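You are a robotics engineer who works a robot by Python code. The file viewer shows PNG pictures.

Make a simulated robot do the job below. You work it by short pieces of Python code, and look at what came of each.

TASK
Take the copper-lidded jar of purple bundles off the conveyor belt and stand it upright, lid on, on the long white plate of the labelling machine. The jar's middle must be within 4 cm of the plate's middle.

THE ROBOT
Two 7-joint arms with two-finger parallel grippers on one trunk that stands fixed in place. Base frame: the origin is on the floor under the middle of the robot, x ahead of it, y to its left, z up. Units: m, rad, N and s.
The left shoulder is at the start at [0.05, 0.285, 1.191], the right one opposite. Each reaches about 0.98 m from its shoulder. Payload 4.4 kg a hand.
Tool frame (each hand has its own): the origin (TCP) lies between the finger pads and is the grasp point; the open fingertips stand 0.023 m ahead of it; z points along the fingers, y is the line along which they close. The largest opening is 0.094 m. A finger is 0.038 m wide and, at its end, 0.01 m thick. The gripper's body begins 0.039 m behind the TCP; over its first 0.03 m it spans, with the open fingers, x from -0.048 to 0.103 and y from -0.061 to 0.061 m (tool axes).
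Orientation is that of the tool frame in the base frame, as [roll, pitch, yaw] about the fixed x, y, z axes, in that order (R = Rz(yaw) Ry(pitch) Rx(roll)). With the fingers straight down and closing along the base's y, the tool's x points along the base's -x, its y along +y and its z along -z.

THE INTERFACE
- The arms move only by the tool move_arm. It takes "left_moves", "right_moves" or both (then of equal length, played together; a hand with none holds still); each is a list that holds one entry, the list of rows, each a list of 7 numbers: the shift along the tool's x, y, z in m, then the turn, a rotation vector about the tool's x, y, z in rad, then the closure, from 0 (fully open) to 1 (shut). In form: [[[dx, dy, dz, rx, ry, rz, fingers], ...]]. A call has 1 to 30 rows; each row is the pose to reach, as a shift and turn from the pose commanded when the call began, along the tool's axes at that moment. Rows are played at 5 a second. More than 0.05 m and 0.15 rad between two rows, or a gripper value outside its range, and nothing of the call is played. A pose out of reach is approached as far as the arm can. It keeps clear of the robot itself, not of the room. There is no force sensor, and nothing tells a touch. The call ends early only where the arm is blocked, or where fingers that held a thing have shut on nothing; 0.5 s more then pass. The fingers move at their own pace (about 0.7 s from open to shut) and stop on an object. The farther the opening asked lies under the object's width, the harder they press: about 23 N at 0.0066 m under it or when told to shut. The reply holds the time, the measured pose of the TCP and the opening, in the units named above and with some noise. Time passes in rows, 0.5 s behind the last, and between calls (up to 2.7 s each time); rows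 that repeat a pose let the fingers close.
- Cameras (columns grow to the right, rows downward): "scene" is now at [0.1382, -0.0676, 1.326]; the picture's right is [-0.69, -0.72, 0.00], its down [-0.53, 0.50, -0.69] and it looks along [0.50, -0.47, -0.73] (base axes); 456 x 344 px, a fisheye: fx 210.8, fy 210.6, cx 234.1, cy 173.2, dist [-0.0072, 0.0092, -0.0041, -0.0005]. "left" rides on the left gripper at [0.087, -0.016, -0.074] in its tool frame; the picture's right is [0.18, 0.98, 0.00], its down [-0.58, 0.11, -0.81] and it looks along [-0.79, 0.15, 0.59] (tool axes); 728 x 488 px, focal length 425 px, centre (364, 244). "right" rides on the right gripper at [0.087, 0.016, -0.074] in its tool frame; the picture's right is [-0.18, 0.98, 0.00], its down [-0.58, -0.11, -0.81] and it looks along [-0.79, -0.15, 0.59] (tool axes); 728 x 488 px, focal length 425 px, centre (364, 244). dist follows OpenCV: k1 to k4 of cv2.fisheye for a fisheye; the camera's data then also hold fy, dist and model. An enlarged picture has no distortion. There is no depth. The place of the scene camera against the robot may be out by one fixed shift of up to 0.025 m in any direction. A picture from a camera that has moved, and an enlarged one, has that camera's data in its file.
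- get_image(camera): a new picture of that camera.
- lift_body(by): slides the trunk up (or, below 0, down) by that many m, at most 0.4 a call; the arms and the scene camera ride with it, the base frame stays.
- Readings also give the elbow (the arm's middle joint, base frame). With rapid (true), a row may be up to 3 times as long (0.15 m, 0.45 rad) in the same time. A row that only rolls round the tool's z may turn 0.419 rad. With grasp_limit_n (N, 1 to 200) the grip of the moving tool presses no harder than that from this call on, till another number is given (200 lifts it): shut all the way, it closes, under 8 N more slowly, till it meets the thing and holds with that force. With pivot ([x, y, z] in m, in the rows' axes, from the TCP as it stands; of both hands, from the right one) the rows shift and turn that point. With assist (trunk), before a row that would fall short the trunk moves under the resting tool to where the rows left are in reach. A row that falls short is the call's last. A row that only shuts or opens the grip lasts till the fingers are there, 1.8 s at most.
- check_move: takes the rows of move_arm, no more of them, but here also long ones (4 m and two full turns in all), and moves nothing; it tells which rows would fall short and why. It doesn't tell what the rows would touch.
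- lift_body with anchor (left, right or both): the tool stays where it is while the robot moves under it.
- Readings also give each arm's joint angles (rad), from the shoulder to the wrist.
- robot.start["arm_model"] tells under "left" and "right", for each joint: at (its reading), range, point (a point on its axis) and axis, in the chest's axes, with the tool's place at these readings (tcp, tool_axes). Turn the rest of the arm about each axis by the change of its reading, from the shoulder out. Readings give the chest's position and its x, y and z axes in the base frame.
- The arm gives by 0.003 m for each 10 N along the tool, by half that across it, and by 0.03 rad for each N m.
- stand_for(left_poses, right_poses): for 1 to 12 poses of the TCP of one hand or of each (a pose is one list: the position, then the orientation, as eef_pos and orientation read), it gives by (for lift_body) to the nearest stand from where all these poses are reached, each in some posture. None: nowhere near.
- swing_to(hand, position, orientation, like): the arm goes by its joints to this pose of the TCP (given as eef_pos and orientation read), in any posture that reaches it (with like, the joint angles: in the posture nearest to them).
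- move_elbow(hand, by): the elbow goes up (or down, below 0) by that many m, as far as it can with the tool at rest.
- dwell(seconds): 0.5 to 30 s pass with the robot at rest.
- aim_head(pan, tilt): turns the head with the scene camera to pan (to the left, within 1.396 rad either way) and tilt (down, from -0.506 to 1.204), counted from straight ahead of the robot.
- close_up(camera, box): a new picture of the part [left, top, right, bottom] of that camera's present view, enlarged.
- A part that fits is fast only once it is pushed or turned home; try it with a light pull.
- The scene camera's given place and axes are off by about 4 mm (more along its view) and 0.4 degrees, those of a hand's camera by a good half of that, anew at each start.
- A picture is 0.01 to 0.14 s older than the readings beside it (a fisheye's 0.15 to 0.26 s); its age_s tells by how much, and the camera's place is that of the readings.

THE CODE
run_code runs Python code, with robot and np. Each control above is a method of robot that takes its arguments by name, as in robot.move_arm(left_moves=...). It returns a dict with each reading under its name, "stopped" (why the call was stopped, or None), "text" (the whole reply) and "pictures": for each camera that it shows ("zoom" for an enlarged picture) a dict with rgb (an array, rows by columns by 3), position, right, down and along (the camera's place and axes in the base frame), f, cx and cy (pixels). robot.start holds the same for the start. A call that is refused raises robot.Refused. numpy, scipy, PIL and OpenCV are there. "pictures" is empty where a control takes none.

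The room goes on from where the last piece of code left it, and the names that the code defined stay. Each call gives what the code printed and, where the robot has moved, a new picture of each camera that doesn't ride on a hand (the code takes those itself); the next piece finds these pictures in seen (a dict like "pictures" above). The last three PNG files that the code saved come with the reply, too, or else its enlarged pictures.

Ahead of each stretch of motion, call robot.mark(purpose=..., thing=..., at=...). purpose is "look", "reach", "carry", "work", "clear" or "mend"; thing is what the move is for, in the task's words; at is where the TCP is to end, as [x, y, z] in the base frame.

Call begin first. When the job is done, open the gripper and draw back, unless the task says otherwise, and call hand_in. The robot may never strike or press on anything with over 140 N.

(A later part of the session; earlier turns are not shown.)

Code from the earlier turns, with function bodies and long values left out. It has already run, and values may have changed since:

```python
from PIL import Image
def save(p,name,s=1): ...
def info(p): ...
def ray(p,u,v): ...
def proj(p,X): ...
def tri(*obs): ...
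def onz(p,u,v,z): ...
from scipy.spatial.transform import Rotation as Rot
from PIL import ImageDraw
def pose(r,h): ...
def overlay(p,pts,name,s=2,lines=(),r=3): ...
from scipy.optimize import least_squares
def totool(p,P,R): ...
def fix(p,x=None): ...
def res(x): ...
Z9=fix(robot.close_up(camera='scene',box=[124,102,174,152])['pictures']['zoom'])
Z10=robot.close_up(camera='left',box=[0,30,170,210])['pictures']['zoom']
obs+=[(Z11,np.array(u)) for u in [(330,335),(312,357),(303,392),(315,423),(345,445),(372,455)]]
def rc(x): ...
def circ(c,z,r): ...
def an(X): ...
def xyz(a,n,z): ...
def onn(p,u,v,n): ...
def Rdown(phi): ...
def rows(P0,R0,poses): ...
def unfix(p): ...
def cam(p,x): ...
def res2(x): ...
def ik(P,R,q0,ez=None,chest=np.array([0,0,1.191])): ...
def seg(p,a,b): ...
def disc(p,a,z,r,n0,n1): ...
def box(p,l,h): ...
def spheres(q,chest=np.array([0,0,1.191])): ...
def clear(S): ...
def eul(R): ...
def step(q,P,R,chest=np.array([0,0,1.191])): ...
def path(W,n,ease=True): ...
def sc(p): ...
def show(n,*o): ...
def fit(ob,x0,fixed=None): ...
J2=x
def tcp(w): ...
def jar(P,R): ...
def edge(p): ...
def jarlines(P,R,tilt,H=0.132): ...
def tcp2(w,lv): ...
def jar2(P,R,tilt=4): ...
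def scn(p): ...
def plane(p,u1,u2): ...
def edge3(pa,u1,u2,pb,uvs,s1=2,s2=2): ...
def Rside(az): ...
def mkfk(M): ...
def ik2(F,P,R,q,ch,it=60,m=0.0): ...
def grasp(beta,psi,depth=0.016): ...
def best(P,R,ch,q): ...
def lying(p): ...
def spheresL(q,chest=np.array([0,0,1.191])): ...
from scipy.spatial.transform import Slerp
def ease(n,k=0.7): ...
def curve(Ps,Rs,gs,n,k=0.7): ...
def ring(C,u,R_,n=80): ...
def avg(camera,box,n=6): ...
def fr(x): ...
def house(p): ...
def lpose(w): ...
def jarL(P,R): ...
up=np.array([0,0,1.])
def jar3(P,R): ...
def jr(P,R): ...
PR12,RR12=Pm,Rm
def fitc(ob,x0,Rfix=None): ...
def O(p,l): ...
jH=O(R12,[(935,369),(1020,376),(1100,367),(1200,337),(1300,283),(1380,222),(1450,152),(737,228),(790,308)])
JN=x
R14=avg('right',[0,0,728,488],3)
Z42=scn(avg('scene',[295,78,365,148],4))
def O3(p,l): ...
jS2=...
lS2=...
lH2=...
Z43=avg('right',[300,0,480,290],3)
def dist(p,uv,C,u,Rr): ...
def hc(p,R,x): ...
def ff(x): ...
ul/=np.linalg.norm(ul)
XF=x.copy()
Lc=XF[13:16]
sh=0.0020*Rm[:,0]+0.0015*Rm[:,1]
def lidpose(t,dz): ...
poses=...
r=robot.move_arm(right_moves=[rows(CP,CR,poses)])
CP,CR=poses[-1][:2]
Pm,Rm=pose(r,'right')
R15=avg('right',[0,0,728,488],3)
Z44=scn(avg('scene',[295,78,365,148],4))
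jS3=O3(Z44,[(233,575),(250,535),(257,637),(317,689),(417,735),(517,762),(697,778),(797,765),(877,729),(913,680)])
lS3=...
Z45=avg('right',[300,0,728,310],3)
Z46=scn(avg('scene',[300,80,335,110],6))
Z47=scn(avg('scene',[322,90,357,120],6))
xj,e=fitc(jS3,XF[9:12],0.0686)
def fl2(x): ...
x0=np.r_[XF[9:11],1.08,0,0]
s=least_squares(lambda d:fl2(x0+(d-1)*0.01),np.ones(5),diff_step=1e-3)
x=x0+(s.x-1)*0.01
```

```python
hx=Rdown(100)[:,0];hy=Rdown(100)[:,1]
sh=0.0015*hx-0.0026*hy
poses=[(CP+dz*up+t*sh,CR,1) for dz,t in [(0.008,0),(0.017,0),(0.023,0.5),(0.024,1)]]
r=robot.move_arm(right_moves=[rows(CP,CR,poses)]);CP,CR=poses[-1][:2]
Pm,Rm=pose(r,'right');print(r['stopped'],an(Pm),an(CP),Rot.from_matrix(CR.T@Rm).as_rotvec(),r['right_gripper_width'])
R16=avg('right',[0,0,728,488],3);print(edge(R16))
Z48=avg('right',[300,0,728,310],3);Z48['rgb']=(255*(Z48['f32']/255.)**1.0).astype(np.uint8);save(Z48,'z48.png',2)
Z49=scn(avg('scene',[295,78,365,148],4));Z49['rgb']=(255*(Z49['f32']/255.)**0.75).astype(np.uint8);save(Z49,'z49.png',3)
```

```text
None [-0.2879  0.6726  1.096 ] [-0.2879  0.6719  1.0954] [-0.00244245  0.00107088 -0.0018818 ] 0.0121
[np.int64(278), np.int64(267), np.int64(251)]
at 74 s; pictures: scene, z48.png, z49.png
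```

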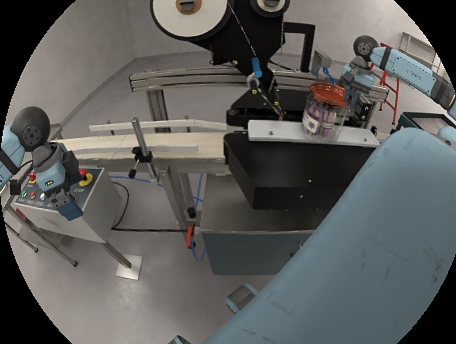

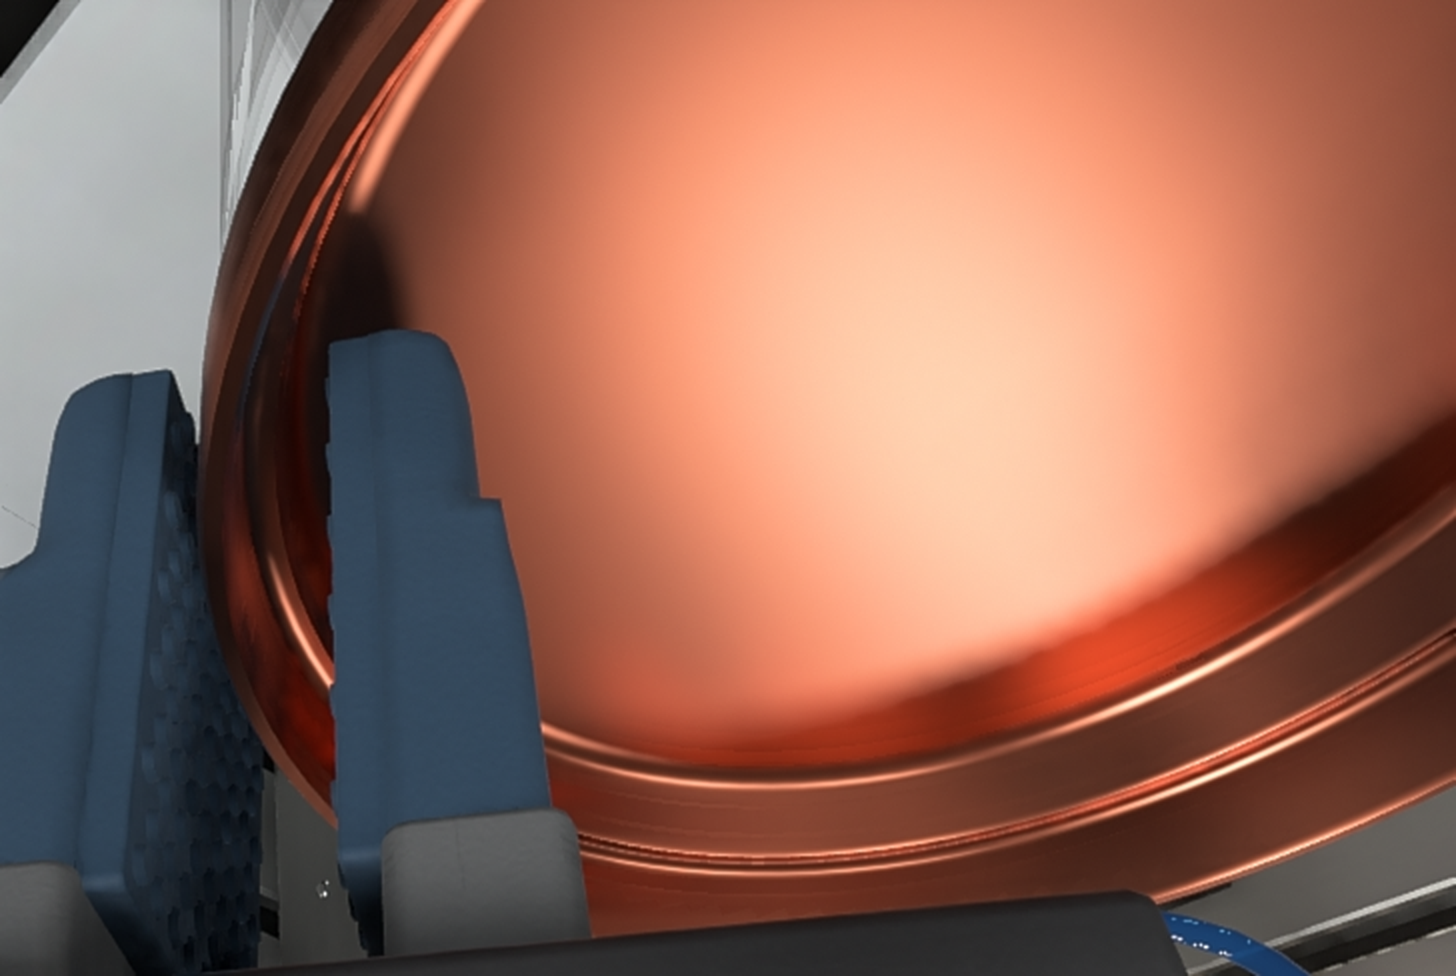

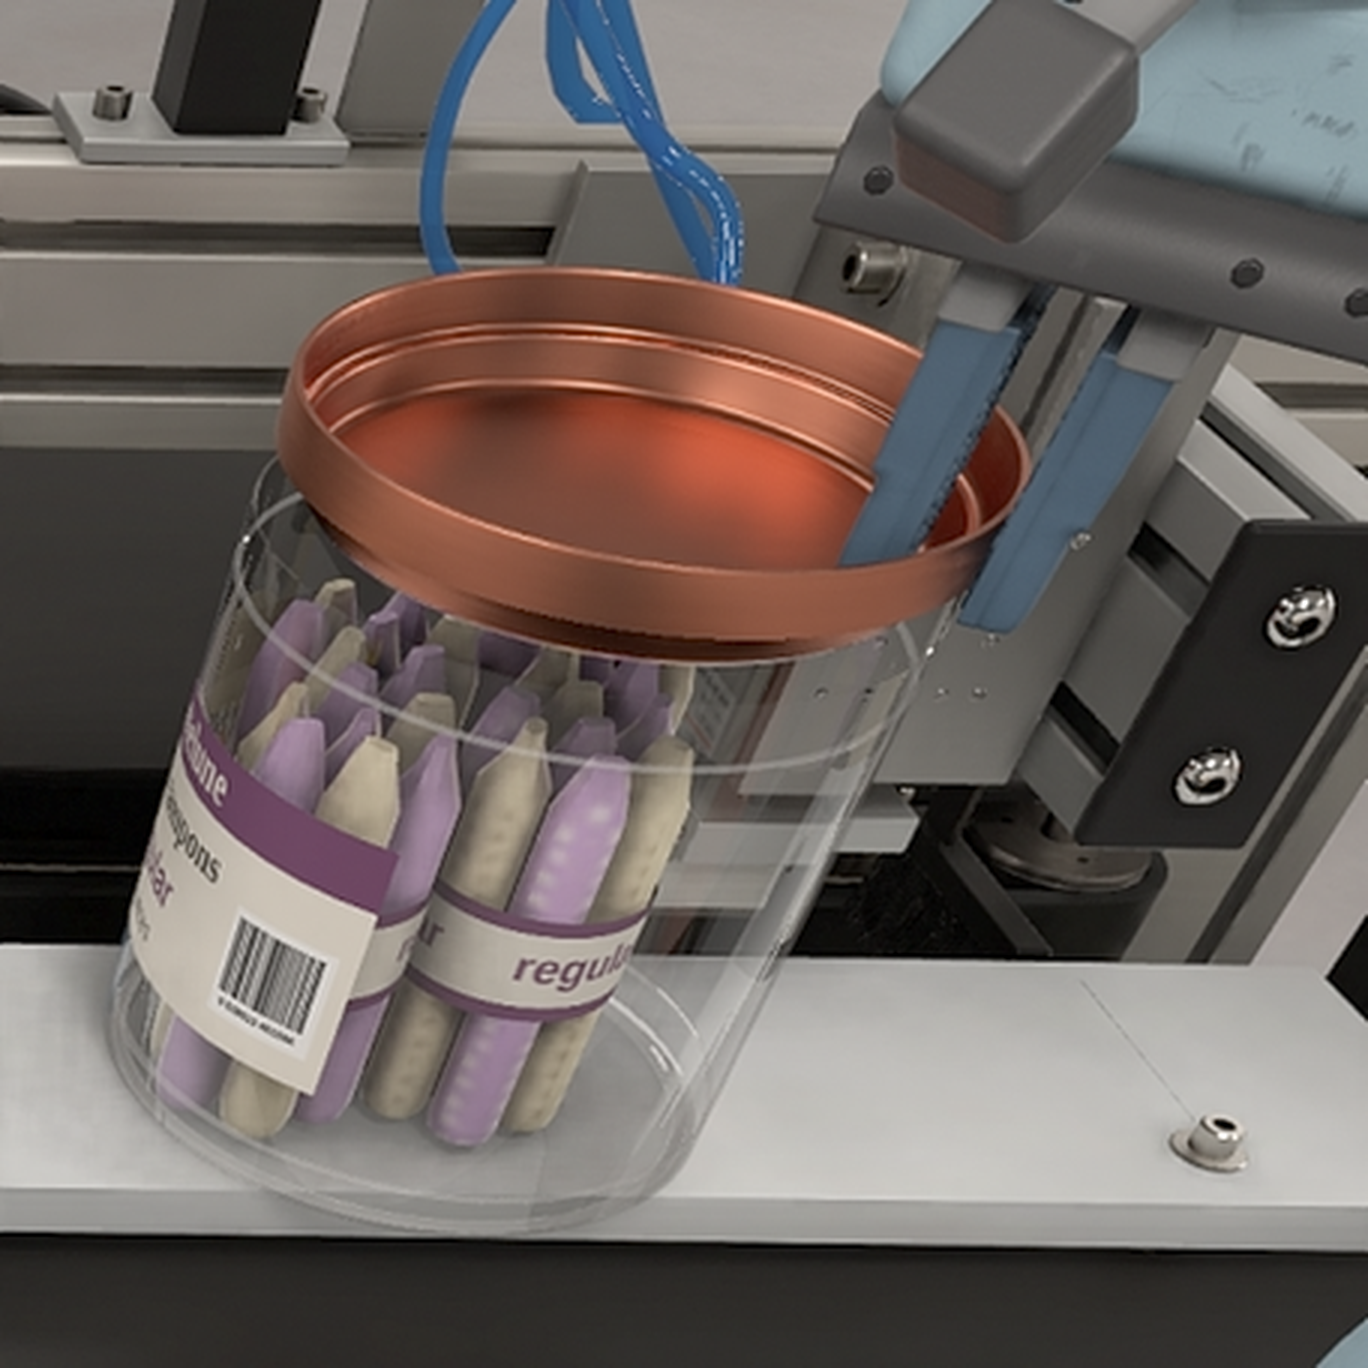

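```python
jS4=O3(Z49,[(236,570),(256,524),(298,494),(261,630),(321,682),(421,728),(521,755),(700,771),(800,758),(880,723),(921,660),(905,618)])
lS4=O3(Z49,[(298,370),(322,320),(400,282),(540,266),(680,276),(800,303),(910,347),(1003,413),(1030,470),(995,527),(910,558),(770,572),(620,558),(500,528),(400,484),(322,425)])
lH4=O(Z48,[(332,826),(270,750),(220,640),(204,540),(222,400),(270,265),(350,120),(435,2),(1160,902),(1300,852),(1450,786)])
def ff2(x):
    out=[];S_=lambda p:fix(p,np.r_[x[:3],0,0,0]);ul=up+x[16]*hx+x[17]*hy;ul/=np.linalg.norm(ul)
    for p,uv in jS4: out.append(dist(S_(p),uv,x[9:12],up,x[12])/0.0005)
    for p,uv in jH: out.append(dist(hc(p,RR12,x),uv,x[9:12],up,x[12])/0.0007)
    for p,uv in lS4: out.append(dist(S_(p),uv,x[13:16],ul,x[18])/0.0005)
    for p,uv in lH4: out.append(dist(hc(p,Rm,x),uv,x[13:16],ul,x[18])/0.0007)
    out+=list(x[:3]/0.003)+list(x[3:6]/0.002)+list(x[6:9]/0.004)+[(x[18]-x[12]-0.001)/0.0007]
    return out
x0=XF.copy();x0[15]=1.093
s=least_squares(lambda d:ff2(x0+(d-1)*0.01),np.ones(19),diff_step=1e-3);x=x0+(s.x-1)*0.01
ul=up+x[16]*hx+x[17]*hy;ul/=np.linalg.norm(ul);XG=x.copy()
print(np.round(x[:9],4),'jar',an(x[9:12]),x[12],'lid',an(x[13:16]),x[18],'tilt',np.degrees(x[16:18]),np.round(s.fun,1))
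d=x[13:16]-0.022*ul-x[9:12];print('plug - jar',d@hx,d@hy,'lid in tool',Rm.T@(x[13:16]-Pm))
# radii of ridge and lid rim from the first picture, where both were concentric
r9=O(Z9,[(385,541),(430,541),(480,537),(530,527),(580,511),(630,488),(680,457),(715,427)])
l9=O(Z9,[(217,315),(280,267),(400,220),(530,203),(640,212),(720,254),(742,300),(715,362),(640,417),(540,459),(440,479),(360,483)])
xl,e=fitc(l9,J2[:3],0.0693);print(xl,e)
for Rr in (0.0675,0.0685,0.0693):
    s=least_squares(lambda z:[1000*dist(p,uv,np.r_[xl[:2],z],up,Rr) for p,uv in r9],[0.9],diff_step=1e-4);print(Rr,xl[2]-s.x,np.round(s.fun,1))
```

```text
[-0.0018 -0.0008  0.     -0.0009  0.0007  0.0001  0.0002 -0.0002 -0.0001] jar [-0.2379  0.7128  1.0481] 0.06900273361374326 lid [-0.2399  0.7132  1.0903] 0.06965824602101489 tilt [ 1.42448852 -0.54251977] [-0.9 -0.8  0.3  0.4  1.8  1.6  1.1 -0.1 -1.2 -2.7  1.1  2.2 -0.9 -0.3
  0.2  0.7  0.3 -0.2 -0.7 -0.9  0.6 -0.4 -0.   0.1 -0.1  0.2  0.1 -0.5
 -0.5  0.   0.1 -1.  -0.3  0.3  0.5  0.   0.   0.4  0.   0.1  0.3  0.
 -0.2 -0.1  0.2  0.3  0.1  0.2 -0.6 -0.3  0.  -0.5  0.4  0.1  0.1 -0.
 -0.  -0.5]
plug - jar -0.0020317246853159827 -0.0012459737172520456 lid in tool [-0.00563746  0.06238966  0.00809891]
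[ 0.86479273 -0.28353804  0.92254915] [-0.1  0.   0.1 -0.3  0.2 -0.1  0.3  0.  -0.6 -0.1  0.   0.4]
0.0675 [0.01772193] [ 0.7  0.6  0.8  0.6  0.1 -0.6 -1.1 -1.2]
0.0685 [0.0170352] [ 0.6  0.7  0.8  0.7  0.2 -0.6 -1.2 -1.4]
0.0693 [0.01649359] [ 0.6  0.7  0.9  0.7  0.2 -0.5 -1.2 -1.6]
at 74 s; pictures: none, as the robot has not moved
```

```python
Lc=CP+CR@np.array([0,0.063,0.025]);sh=0.0015*hx-0.0002*hy
poses=[lidpose(t,dz) for t,dz in [(0.6,0.0),(1,0.003),(1,0.007),(1,0.011),(1,0.0145),(1,0.017)]]
r=robot.move_arm(right_moves=[rows(CP,CR,poses)]);CP,CR=poses[-1][:2]
Pm,Rm=pose(r,'right');print(r['stopped'],an(Pm),an(CP),Rot.from_matrix(CR.T@Rm).as_rotvec(),r['right_gripper_width'])
R17=avg('right',[0,0,728,488],3);print(edge(R17))
Z50=avg('right',[300,0,728,310],3);save(Z50,'z50.png',2)
Z51=scn(avg('scene',[295,78,365,148],4));Z51['rgb']=(255*(Z51['f32']/255.)**0.75).astype(np.uint8);save(Z51,'z51.png',3)
```

```text
None [-0.2867  0.6707  1.0791] [-0.2874  0.6711  1.079 ] [-0.0029637   0.00220588 -0.00096755] 0.0122
[np.int64(277), np.int64(265), np.int64(249)]
at 76 s; pictures: scene, z50.png, z51.png
```

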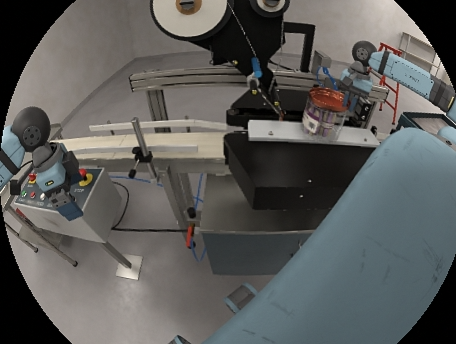

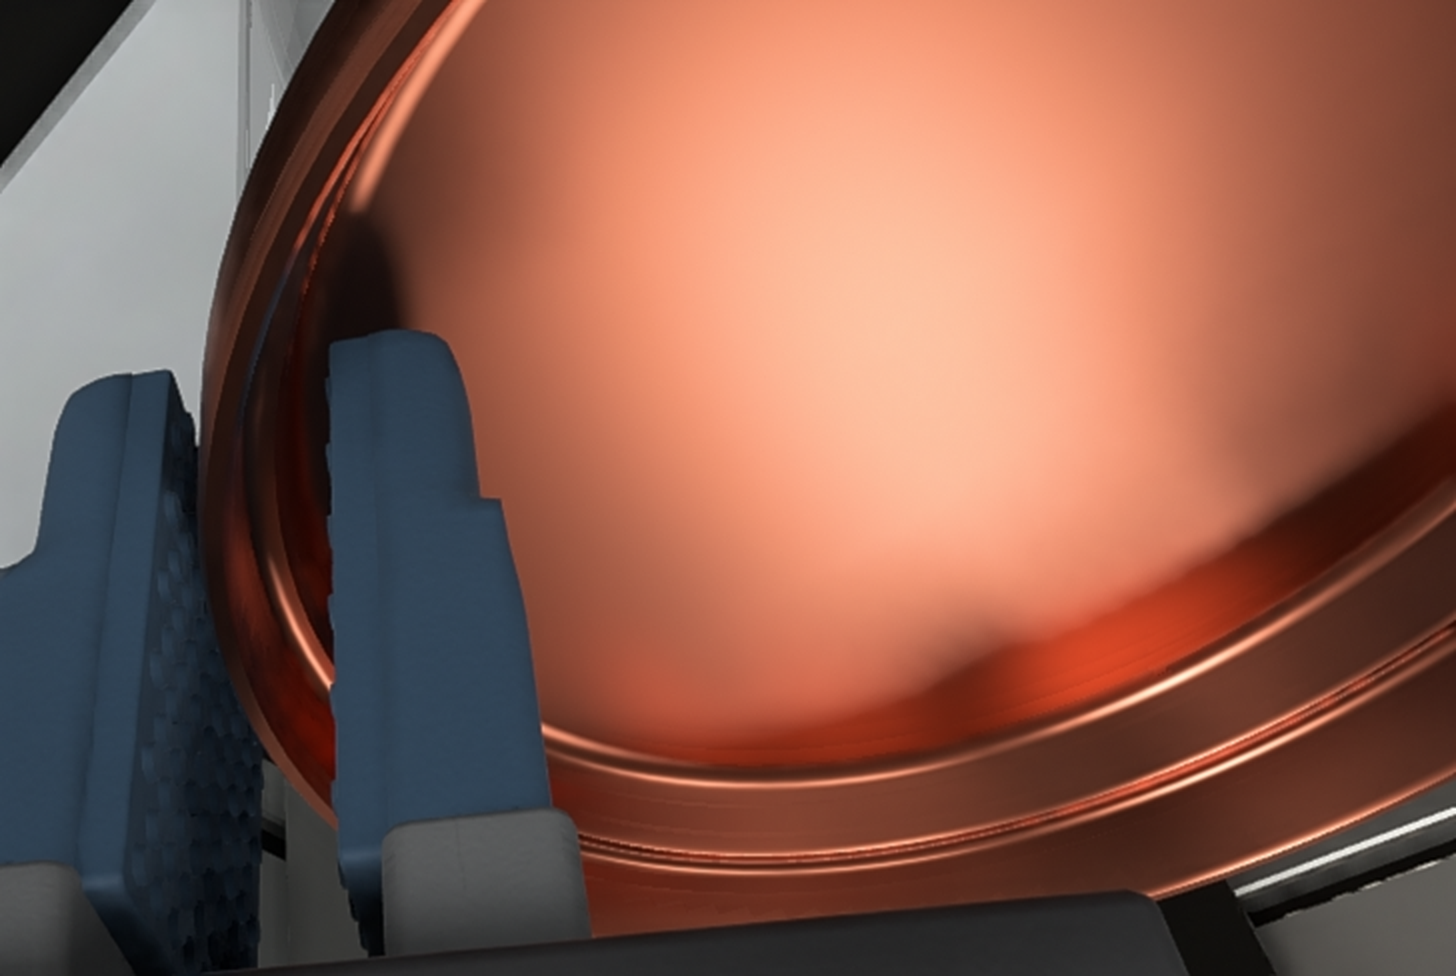

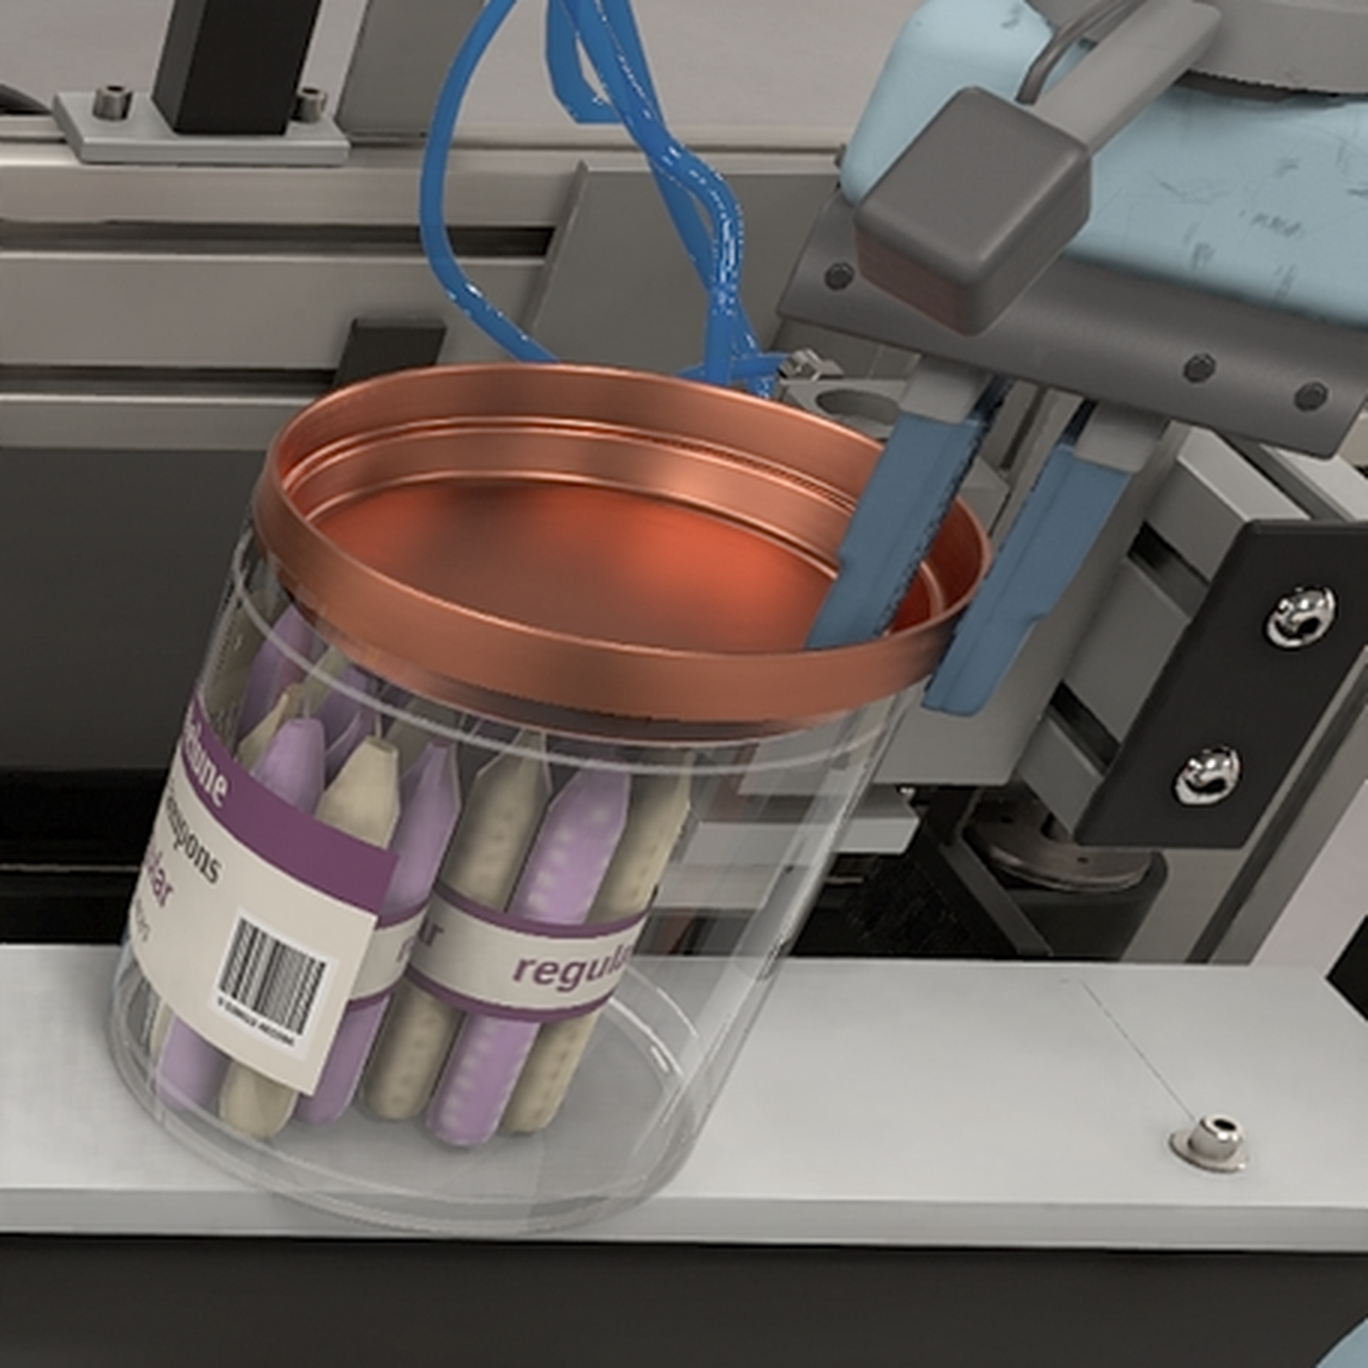

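```python
poses=[(CP-dz*up+0.0006*hy*t,CR,1) for dz,t in [(0.002,1),(0.005,1),(0.008,1),(0.010,1),(0.011,1)]]
robot.mark(purpose='work',thing='copper lid',at=poses[-1][0].tolist())
r=robot.move_arm(right_moves=[rows(CP,CR,poses)]);CP,CR=poses[-1][:2]
Pm,Rm=pose(r,'right');print(r['stopped'],an(Pm),an(CP),Rot.from_matrix(CR.T@Rm).as_rotvec(),r['right_gripper_width'])
R18=avg('right',[0,0,728,488],3);print(edge(R18));save(R18,'r18.png',2)
Z52=scn(avg('scene',[295,78,365,148],4));Z52['rgb']=(255*(Z52['f32']/255.)**0.75).astype(np.uint8);save(Z52,'z52.png',3)
```

```text
None [-0.2864  0.6714  1.0732] [-0.2869  0.6714  1.068 ] [-7.98860529e-03  2.17771301e-03  3.71925239e-05] 0.0122
[np.int64(279), np.int64(268), np.int64(252)]
at 77 s; pictures: scene, r18.png, z52.png
```

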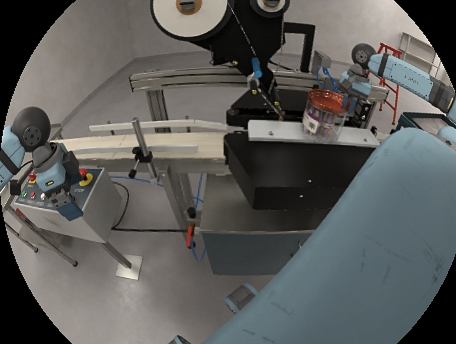

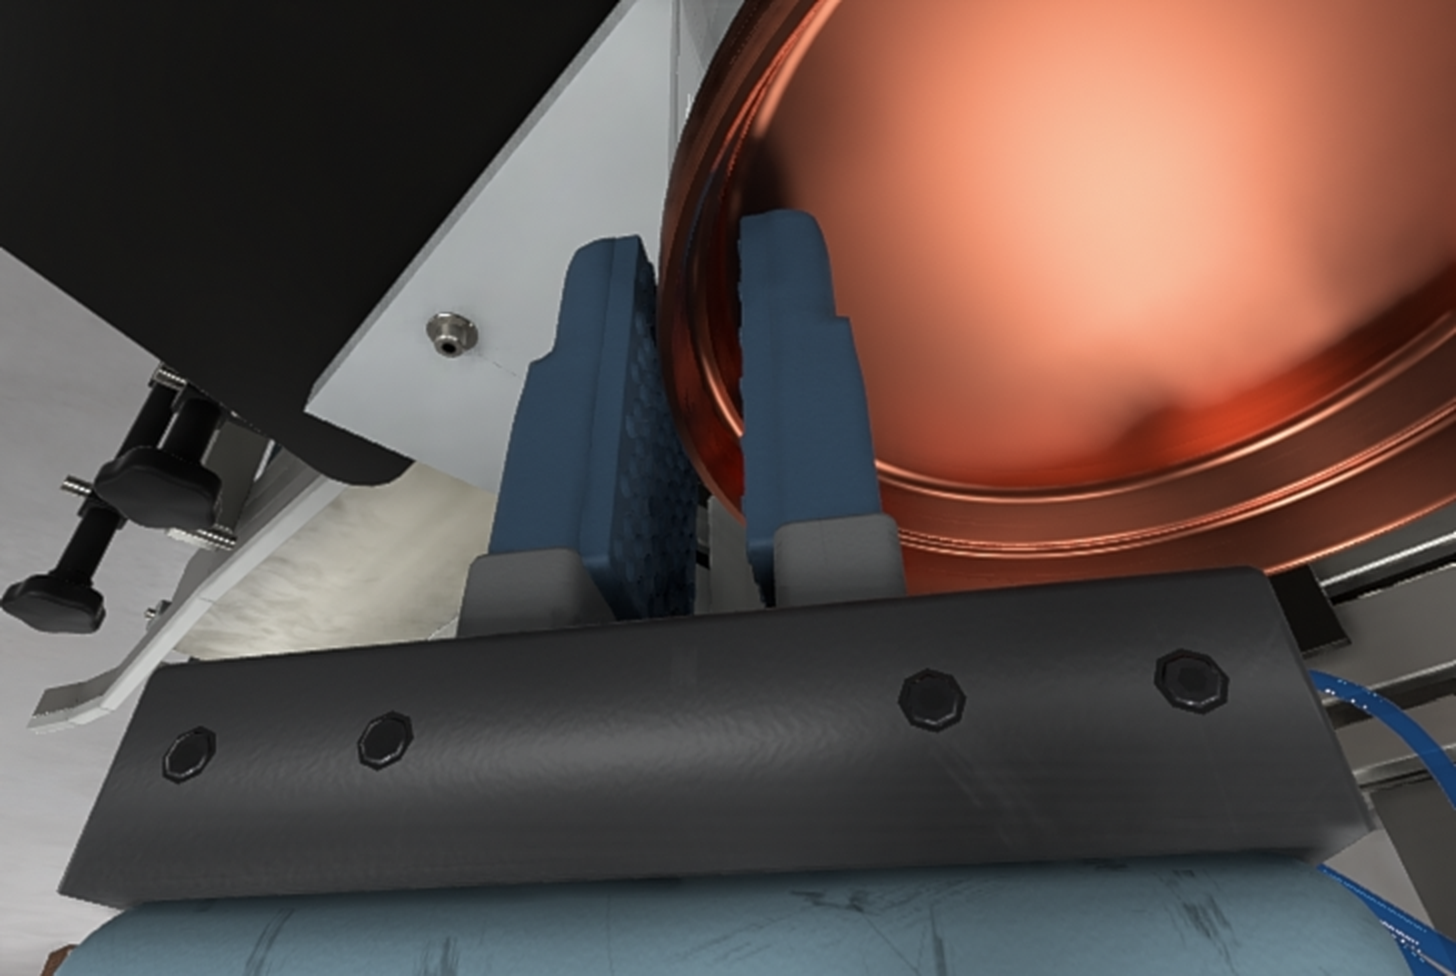

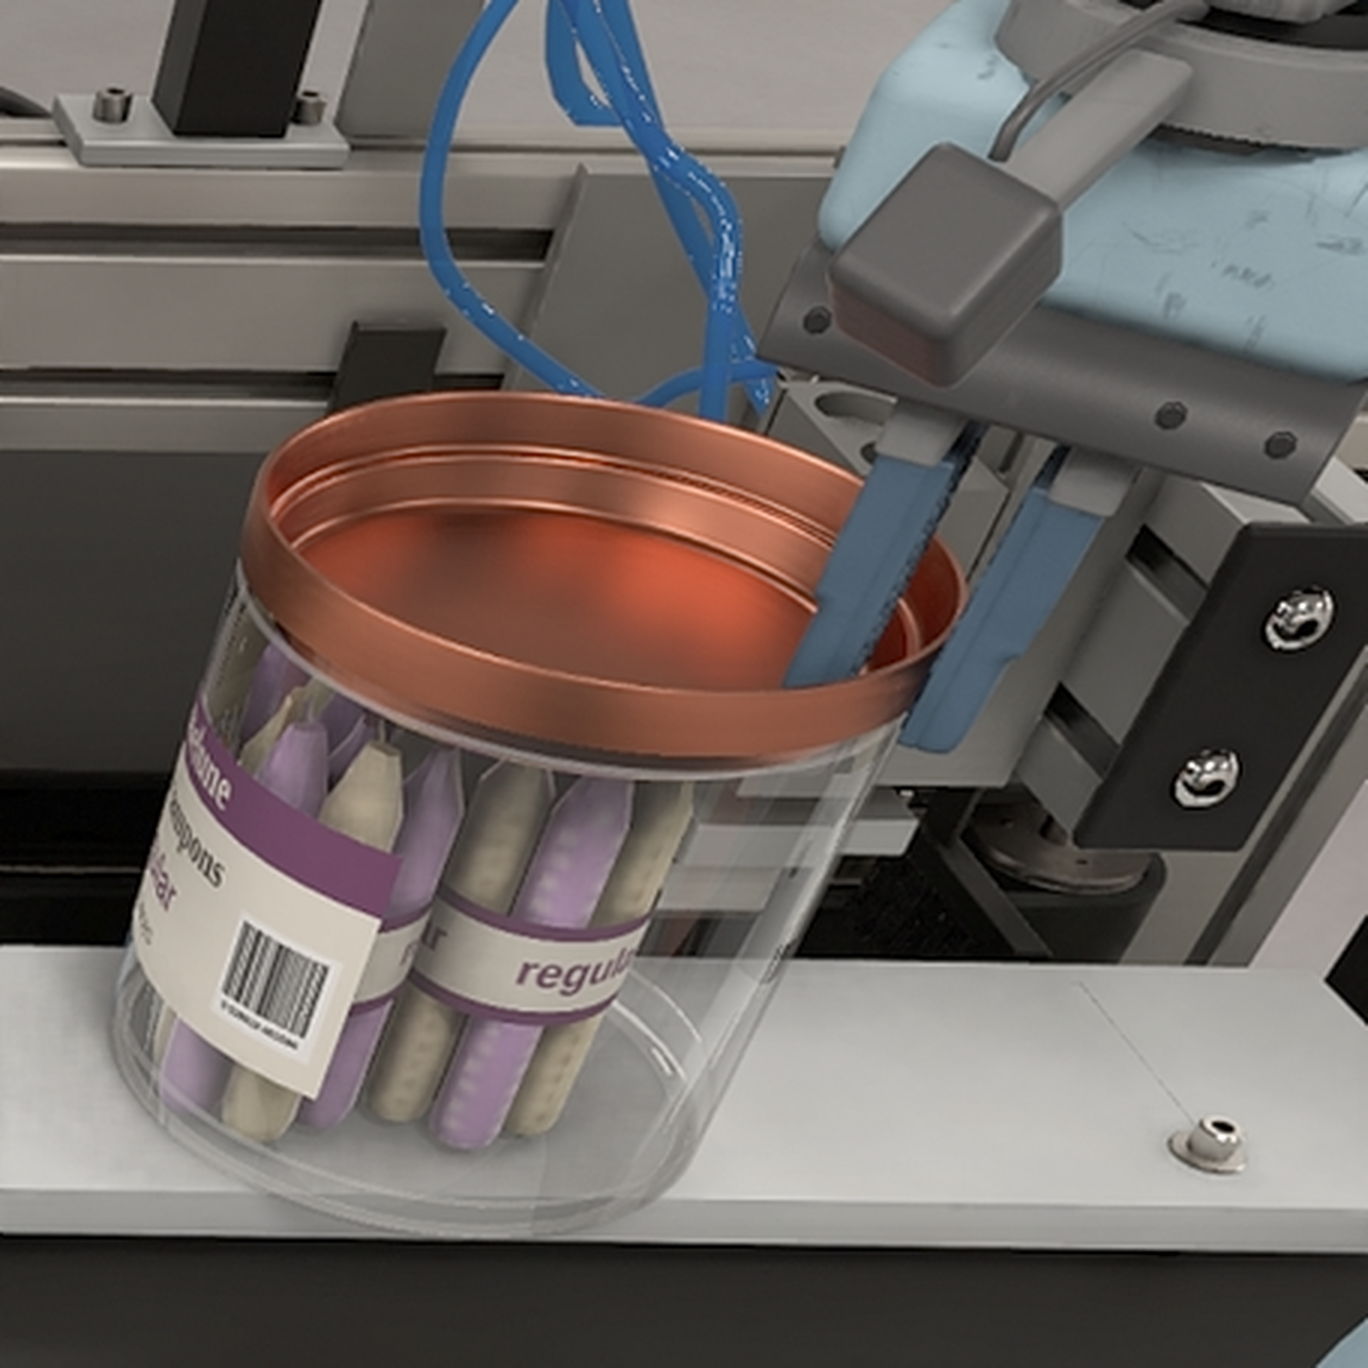

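```python
Cc=(Pm+Rm@np.array([0,0.063,0.012]));Cc[2]=0;print(an(Cc))
Rp=Rdown(100)
robot.mark(purpose='work',thing='copper lid',at=(Cc+1.067*up).tolist())
poses=[(CP+0.004*up,CR,0.88),(CP+0.005*up,CR,0.72),(CP+0.007*up,CR,0.72),(CP+0.018*up,CR,0.72),(CP+0.030*up+0.002*hy,CR,0.70)]
Rh=Slerp([0,1],Rot.from_matrix([CR,Rp]))(0.5).as_matrix()
poses+=[(Cc-0.045*hy+1.104*up,Rh,0.62),(Cc-0.022*hy+1.103*up,Rp,0.55),(Cc-0.005*hy+1.096*up,Rp,0.5),(Cc+1.084*up,Rp,0.5)]+[(Cc+z*up,Rp,0.5) for z in (1.075,1.069,1.064,1.060,1.057,1.056)]
r=robot.move_arm(right_moves=[rows(CP,CR,poses)]);CP,CR=poses[-1][:2]
Pm,Rm=pose(r,'right');print(r['stopped'],an(Pm),an(CP),Rot.from_matrix(CR.T@Rm).as_rotvec(),r['right_gripper_width'])
R19=avg('right',[0,0,728,488],3);save(R19,'r19.png',1)
Z53=scn(avg('scene',[295,78,365,148],4));Z53['rgb']=(255*(Z53['f32']/255.)**0.75).astype(np.uint8);save(Z53,'z53.png',3)
```

```text
[-0.2345  0.7077  0.    ]
None [-0.2355  0.707   1.0687] [-0.2345  0.7077  1.056 ] [-0.00460398 -0.00398696 -0.00567992] 0.0474
at 80 s; pictures: scene, r19.png, z53.png
```

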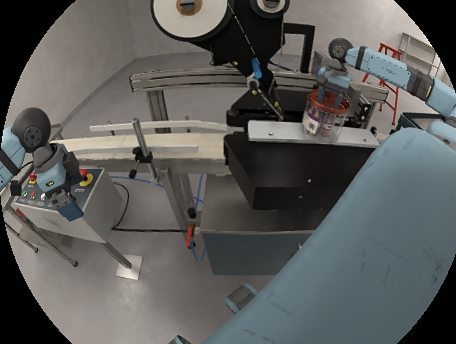

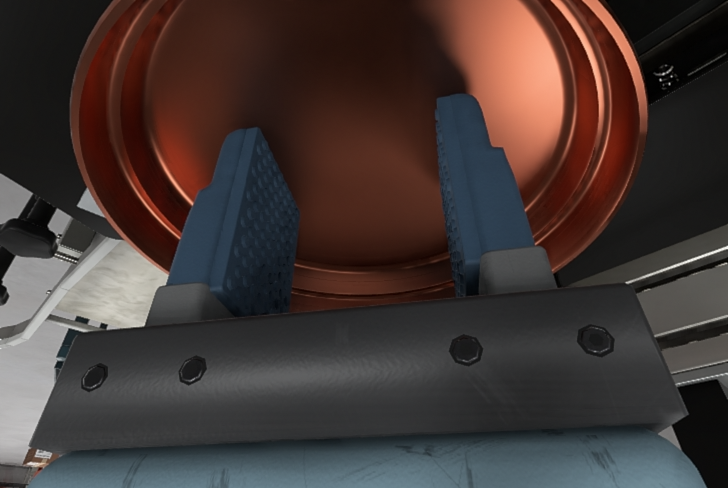

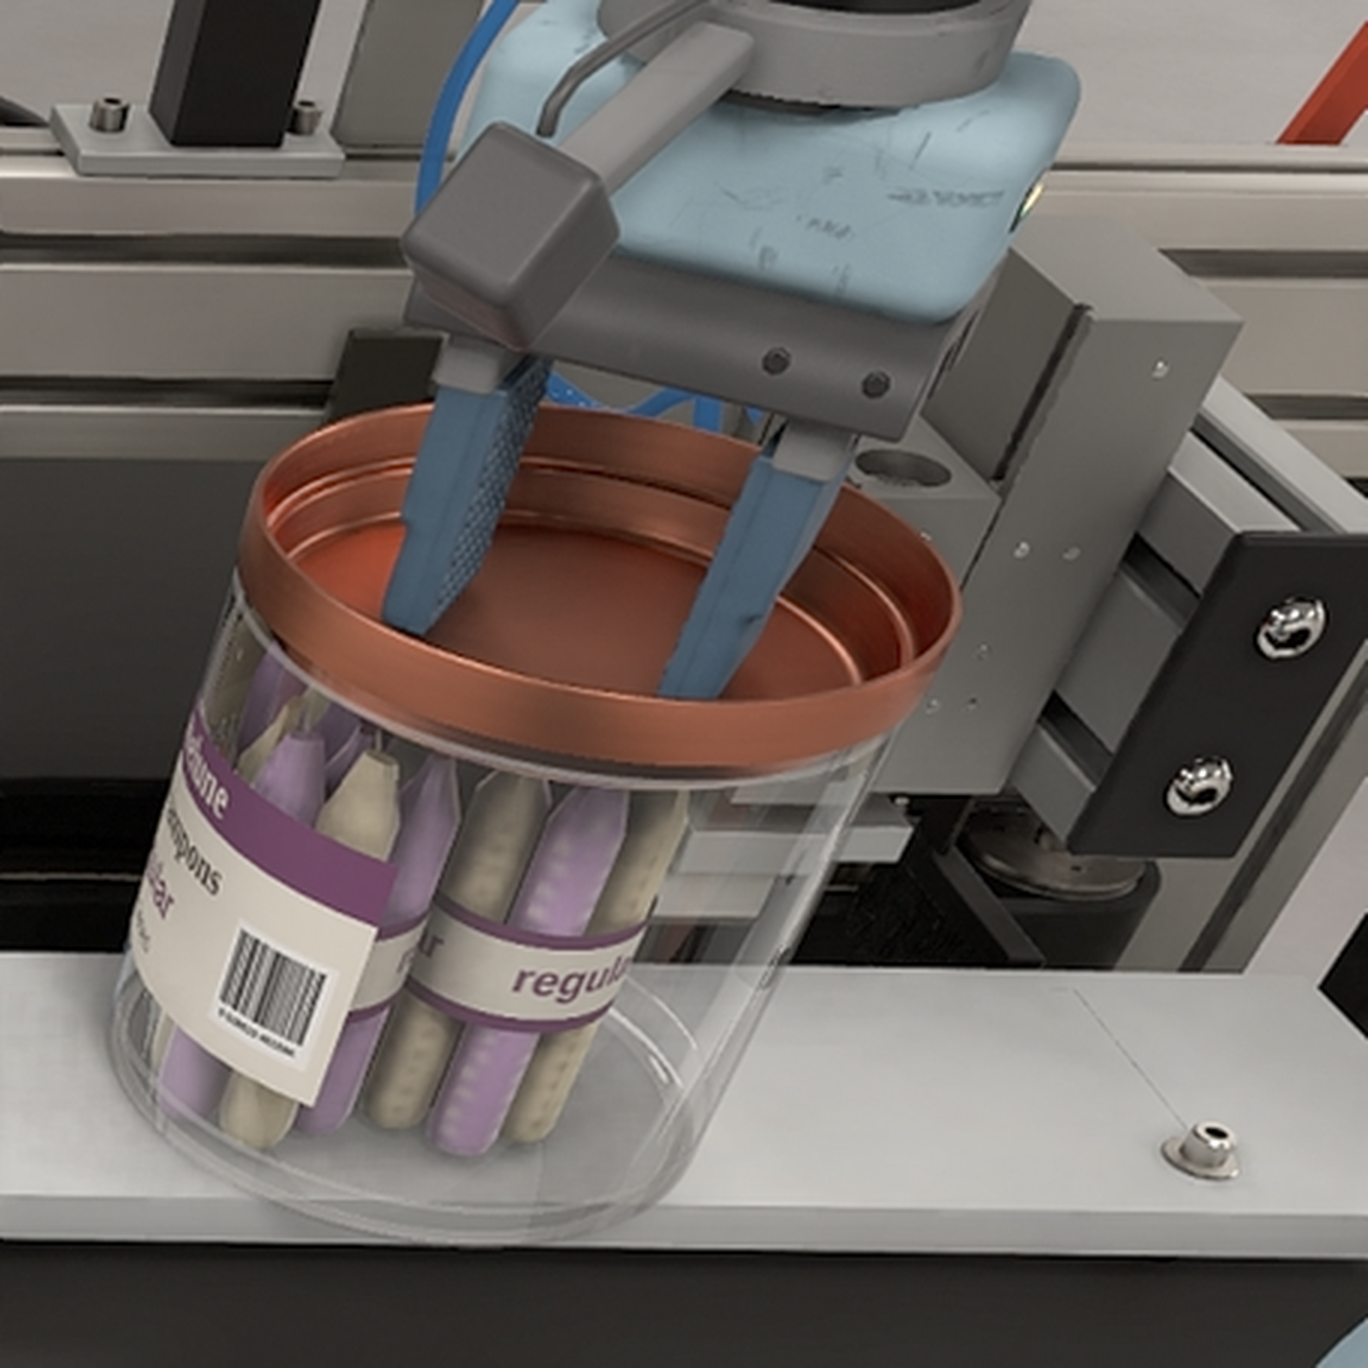

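```python
Z54=scn(avg('scene',[312,98,337,118],8));save(Z54,'z54.png',2)
from scipy.ndimage import map_coordinates
def unwrap(p,C,u,th0,span=70,Rr=0.069):
    u=u/np.linalg.norm(u);v=np.array(p['position'])-C;e1=v-(v@u)*u;e1/=np.linalg.norm(e1);e2=np.cross(u,e1)
    th=np.radians(np.linspace(th0-span,th0+span,700));dz=np.linspace(0.004,-0.026,301)
    X=C+Rr*(np.cos(th)[None,:,None]*e1+np.sin(th)[None,:,None]*e2)+dz[:,None,None]*u
    uv=proj(p,X.reshape(-1,3));im=p.get('f32',p['rgb']).astype(float)
    return np.stack([map_coordinates(im[...,k],[uv[:,1],uv[:,0]],order=3) for k in range(3)],1).reshape(301,700,3)
lS5=O3(Z53,[(259,505),(285,452),(350,418),(420,404),(600,411),(740,441),(870,500),(935,555),(961,608),(925,662),(850,690),(730,703),(580,689),(460,657),(360,611),(285,556)])
x5,e=fitc(lS5,[*XG[9:11],1.066],0.0693);print(an(x5),e)
x10,e=fitc([o for o in obs[12:21]],J2[:3],0.0693);print(e)
lS6=O3(Z52,[(262,495),(288,443),(355,408),(480,391),(620,402),(750,433),(850,477),(940,547),(967,597),(930,652),(850,681),(730,692),(580,679),(460,647),(360,601),(288,546)])
x6,e=fitc(lS6,[*XG[9:11],1.066],0.0693);print(an(x6),e)
ims=[unwrap(Z9,xl,up,0),unwrap(Z10,x10,up,0),unwrap(Z52,x6,up,0),unwrap(Z53,x5,up,0)]
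im=np.vstack([np.hstack(ims[:2]),np.hstack(ims[2:])]);im=(255*(np.clip(im,0,255)/255)**0.7).astype(np.uint8)
I=Image.fromarray(im);d=ImageDraw.Draw(I)
for y0 in (0,301):
    for mm in (0,5,10,15,20):
        for x_ in (0,340,690,1040,1385): d.line([(x_,y0+40+mm*10),(x_+15,y0+40+mm*10)],fill=(0,255,0))
I.save('unwrap.png')
```

```text
[-0.2375  0.7123  1.066 ] [-0.1  0.   0.5  0.7  0.1  0.1 -0.6 -1.   0.2  0.4  0.1  0.3  0.3 -0.1
 -0.7 -0.4]
[ 0.4  0.4 -0.2 -0.6 -0.1 -0.   0.9  0.2 -0.9]
[-0.2376  0.7131  1.0658] [-0.1 -0.1  0.5  0.7  0.4  0.2 -0.6 -1.2  0.4  0.4  0.1  0.   0.3  0.1
 -0.4 -0.4]
at 80 s; pictures: z54.png, unwrap.png
```

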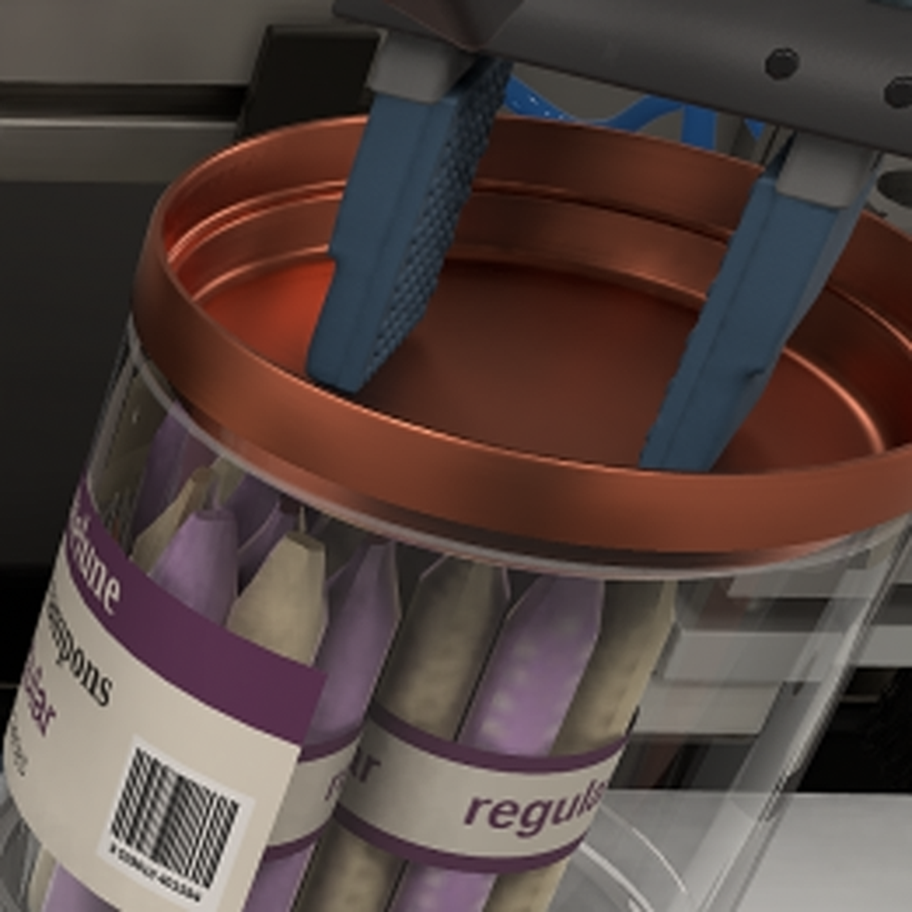

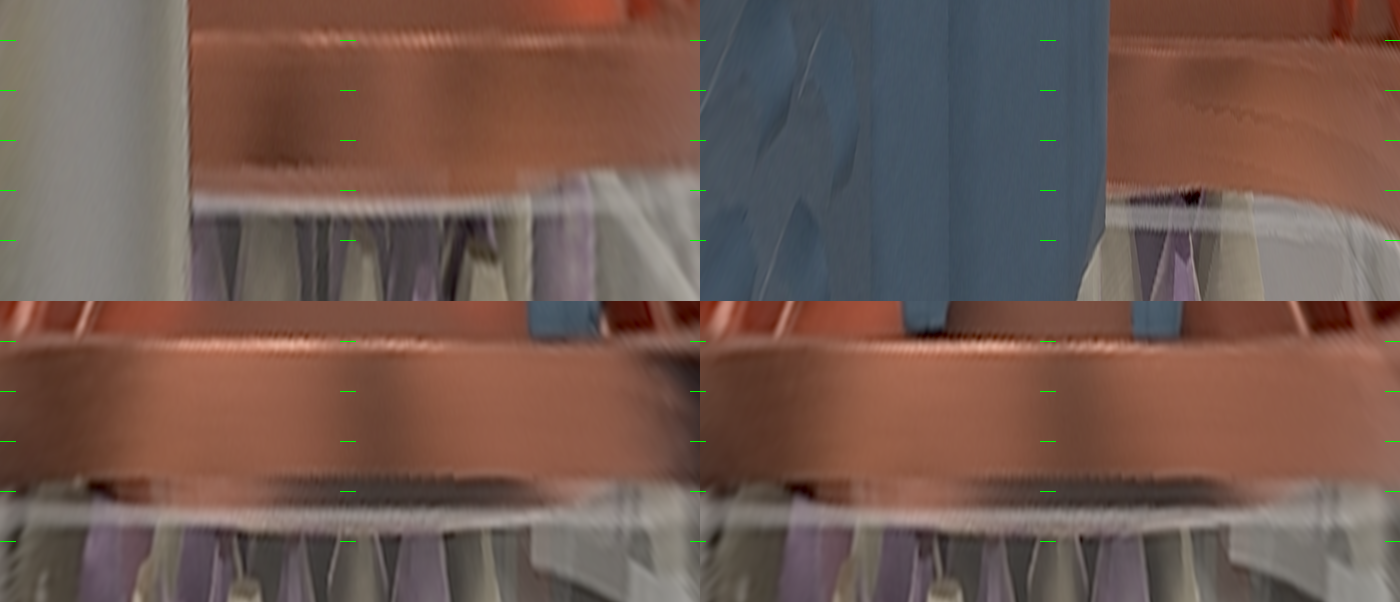

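```python
Rt_=Rp@Rot.from_rotvec([-np.radians(2.3),0,0]).as_matrix()
Pt=xyz(-0.2866,0.6716,1.0722)
robot.mark(purpose='work',thing='copper lid',at=Pt.tolist())
poses=[(Cc+1.064*up,Rp,0.5),(Cc+1.078*up,Rp,0.52),(Cc-0.004*hy+1.094*up,Rp,0.58),(Cc-0.02*hy+1.103*up,Rp,0.64),(Cc-0.043*hy+1.104*up,Rh,0.66),(Pt+0.003*hy+0.028*up,Rt_,0.66),(Pt+0.018*up,Rt_,0.66),(Pt+0.007*up,Rt_,0.68),(Pt+0.001*up,Rt_,0.72),(Pt,Rt_,0.75),(Pt,Rt_,1.0)]
r=robot.move_arm(right_moves=[rows(CP,CR,poses)],grasp_limit_n=12);CP,CR=Pt,Rt_
Pm,Rm=pose(r,'right');print(r['stopped'],an(Pm),an(CP),Rot.from_matrix(CR.T@Rm).as_rotvec(),r['right_gripper_width'])
Z55=scn(avg('scene',[295,78,365,148],4));Z55['rgb']=(255*(Z55['f32']/255.)**0.75).astype(np.uint8);save(Z55,'z55.png',3)
assert r['stopped'] is None and 0.004<r['right_gripper_width']<0.016
poses=[(CP+dz*up,CR,1) for dz in (0.0015,0.0035,0.005)]
r=robot.move_arm(right_moves=[rows(CP,CR,poses)]);CP=poses[-1][0]
Pm,Rm=pose(r,'right');print(r['stopped'],an(Pm),an(CP),Rot.from_matrix(CR.T@Rm).as_rotvec(),r['right_gripper_width'])
Z56=scn(avg('scene',[295,78,365,148],4));Z56['rgb']=(255*(Z56['f32']/255.)**0.75).astype(np.uint8);save(Z56,'z56.png',3)
```

```text
None [-0.2863  0.6711  1.0736] [-0.2866  0.6716  1.0722] [-0.00345007  0.00023735 -0.00566578] 0.0126
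None [-0.287   0.6715  1.077 ] [-0.2866  0.6716  1.0772] [-0.00044875  0.00110697 -0.00262822] 0.0126
at 85 s; pictures: scene, z55.png, z56.png
```

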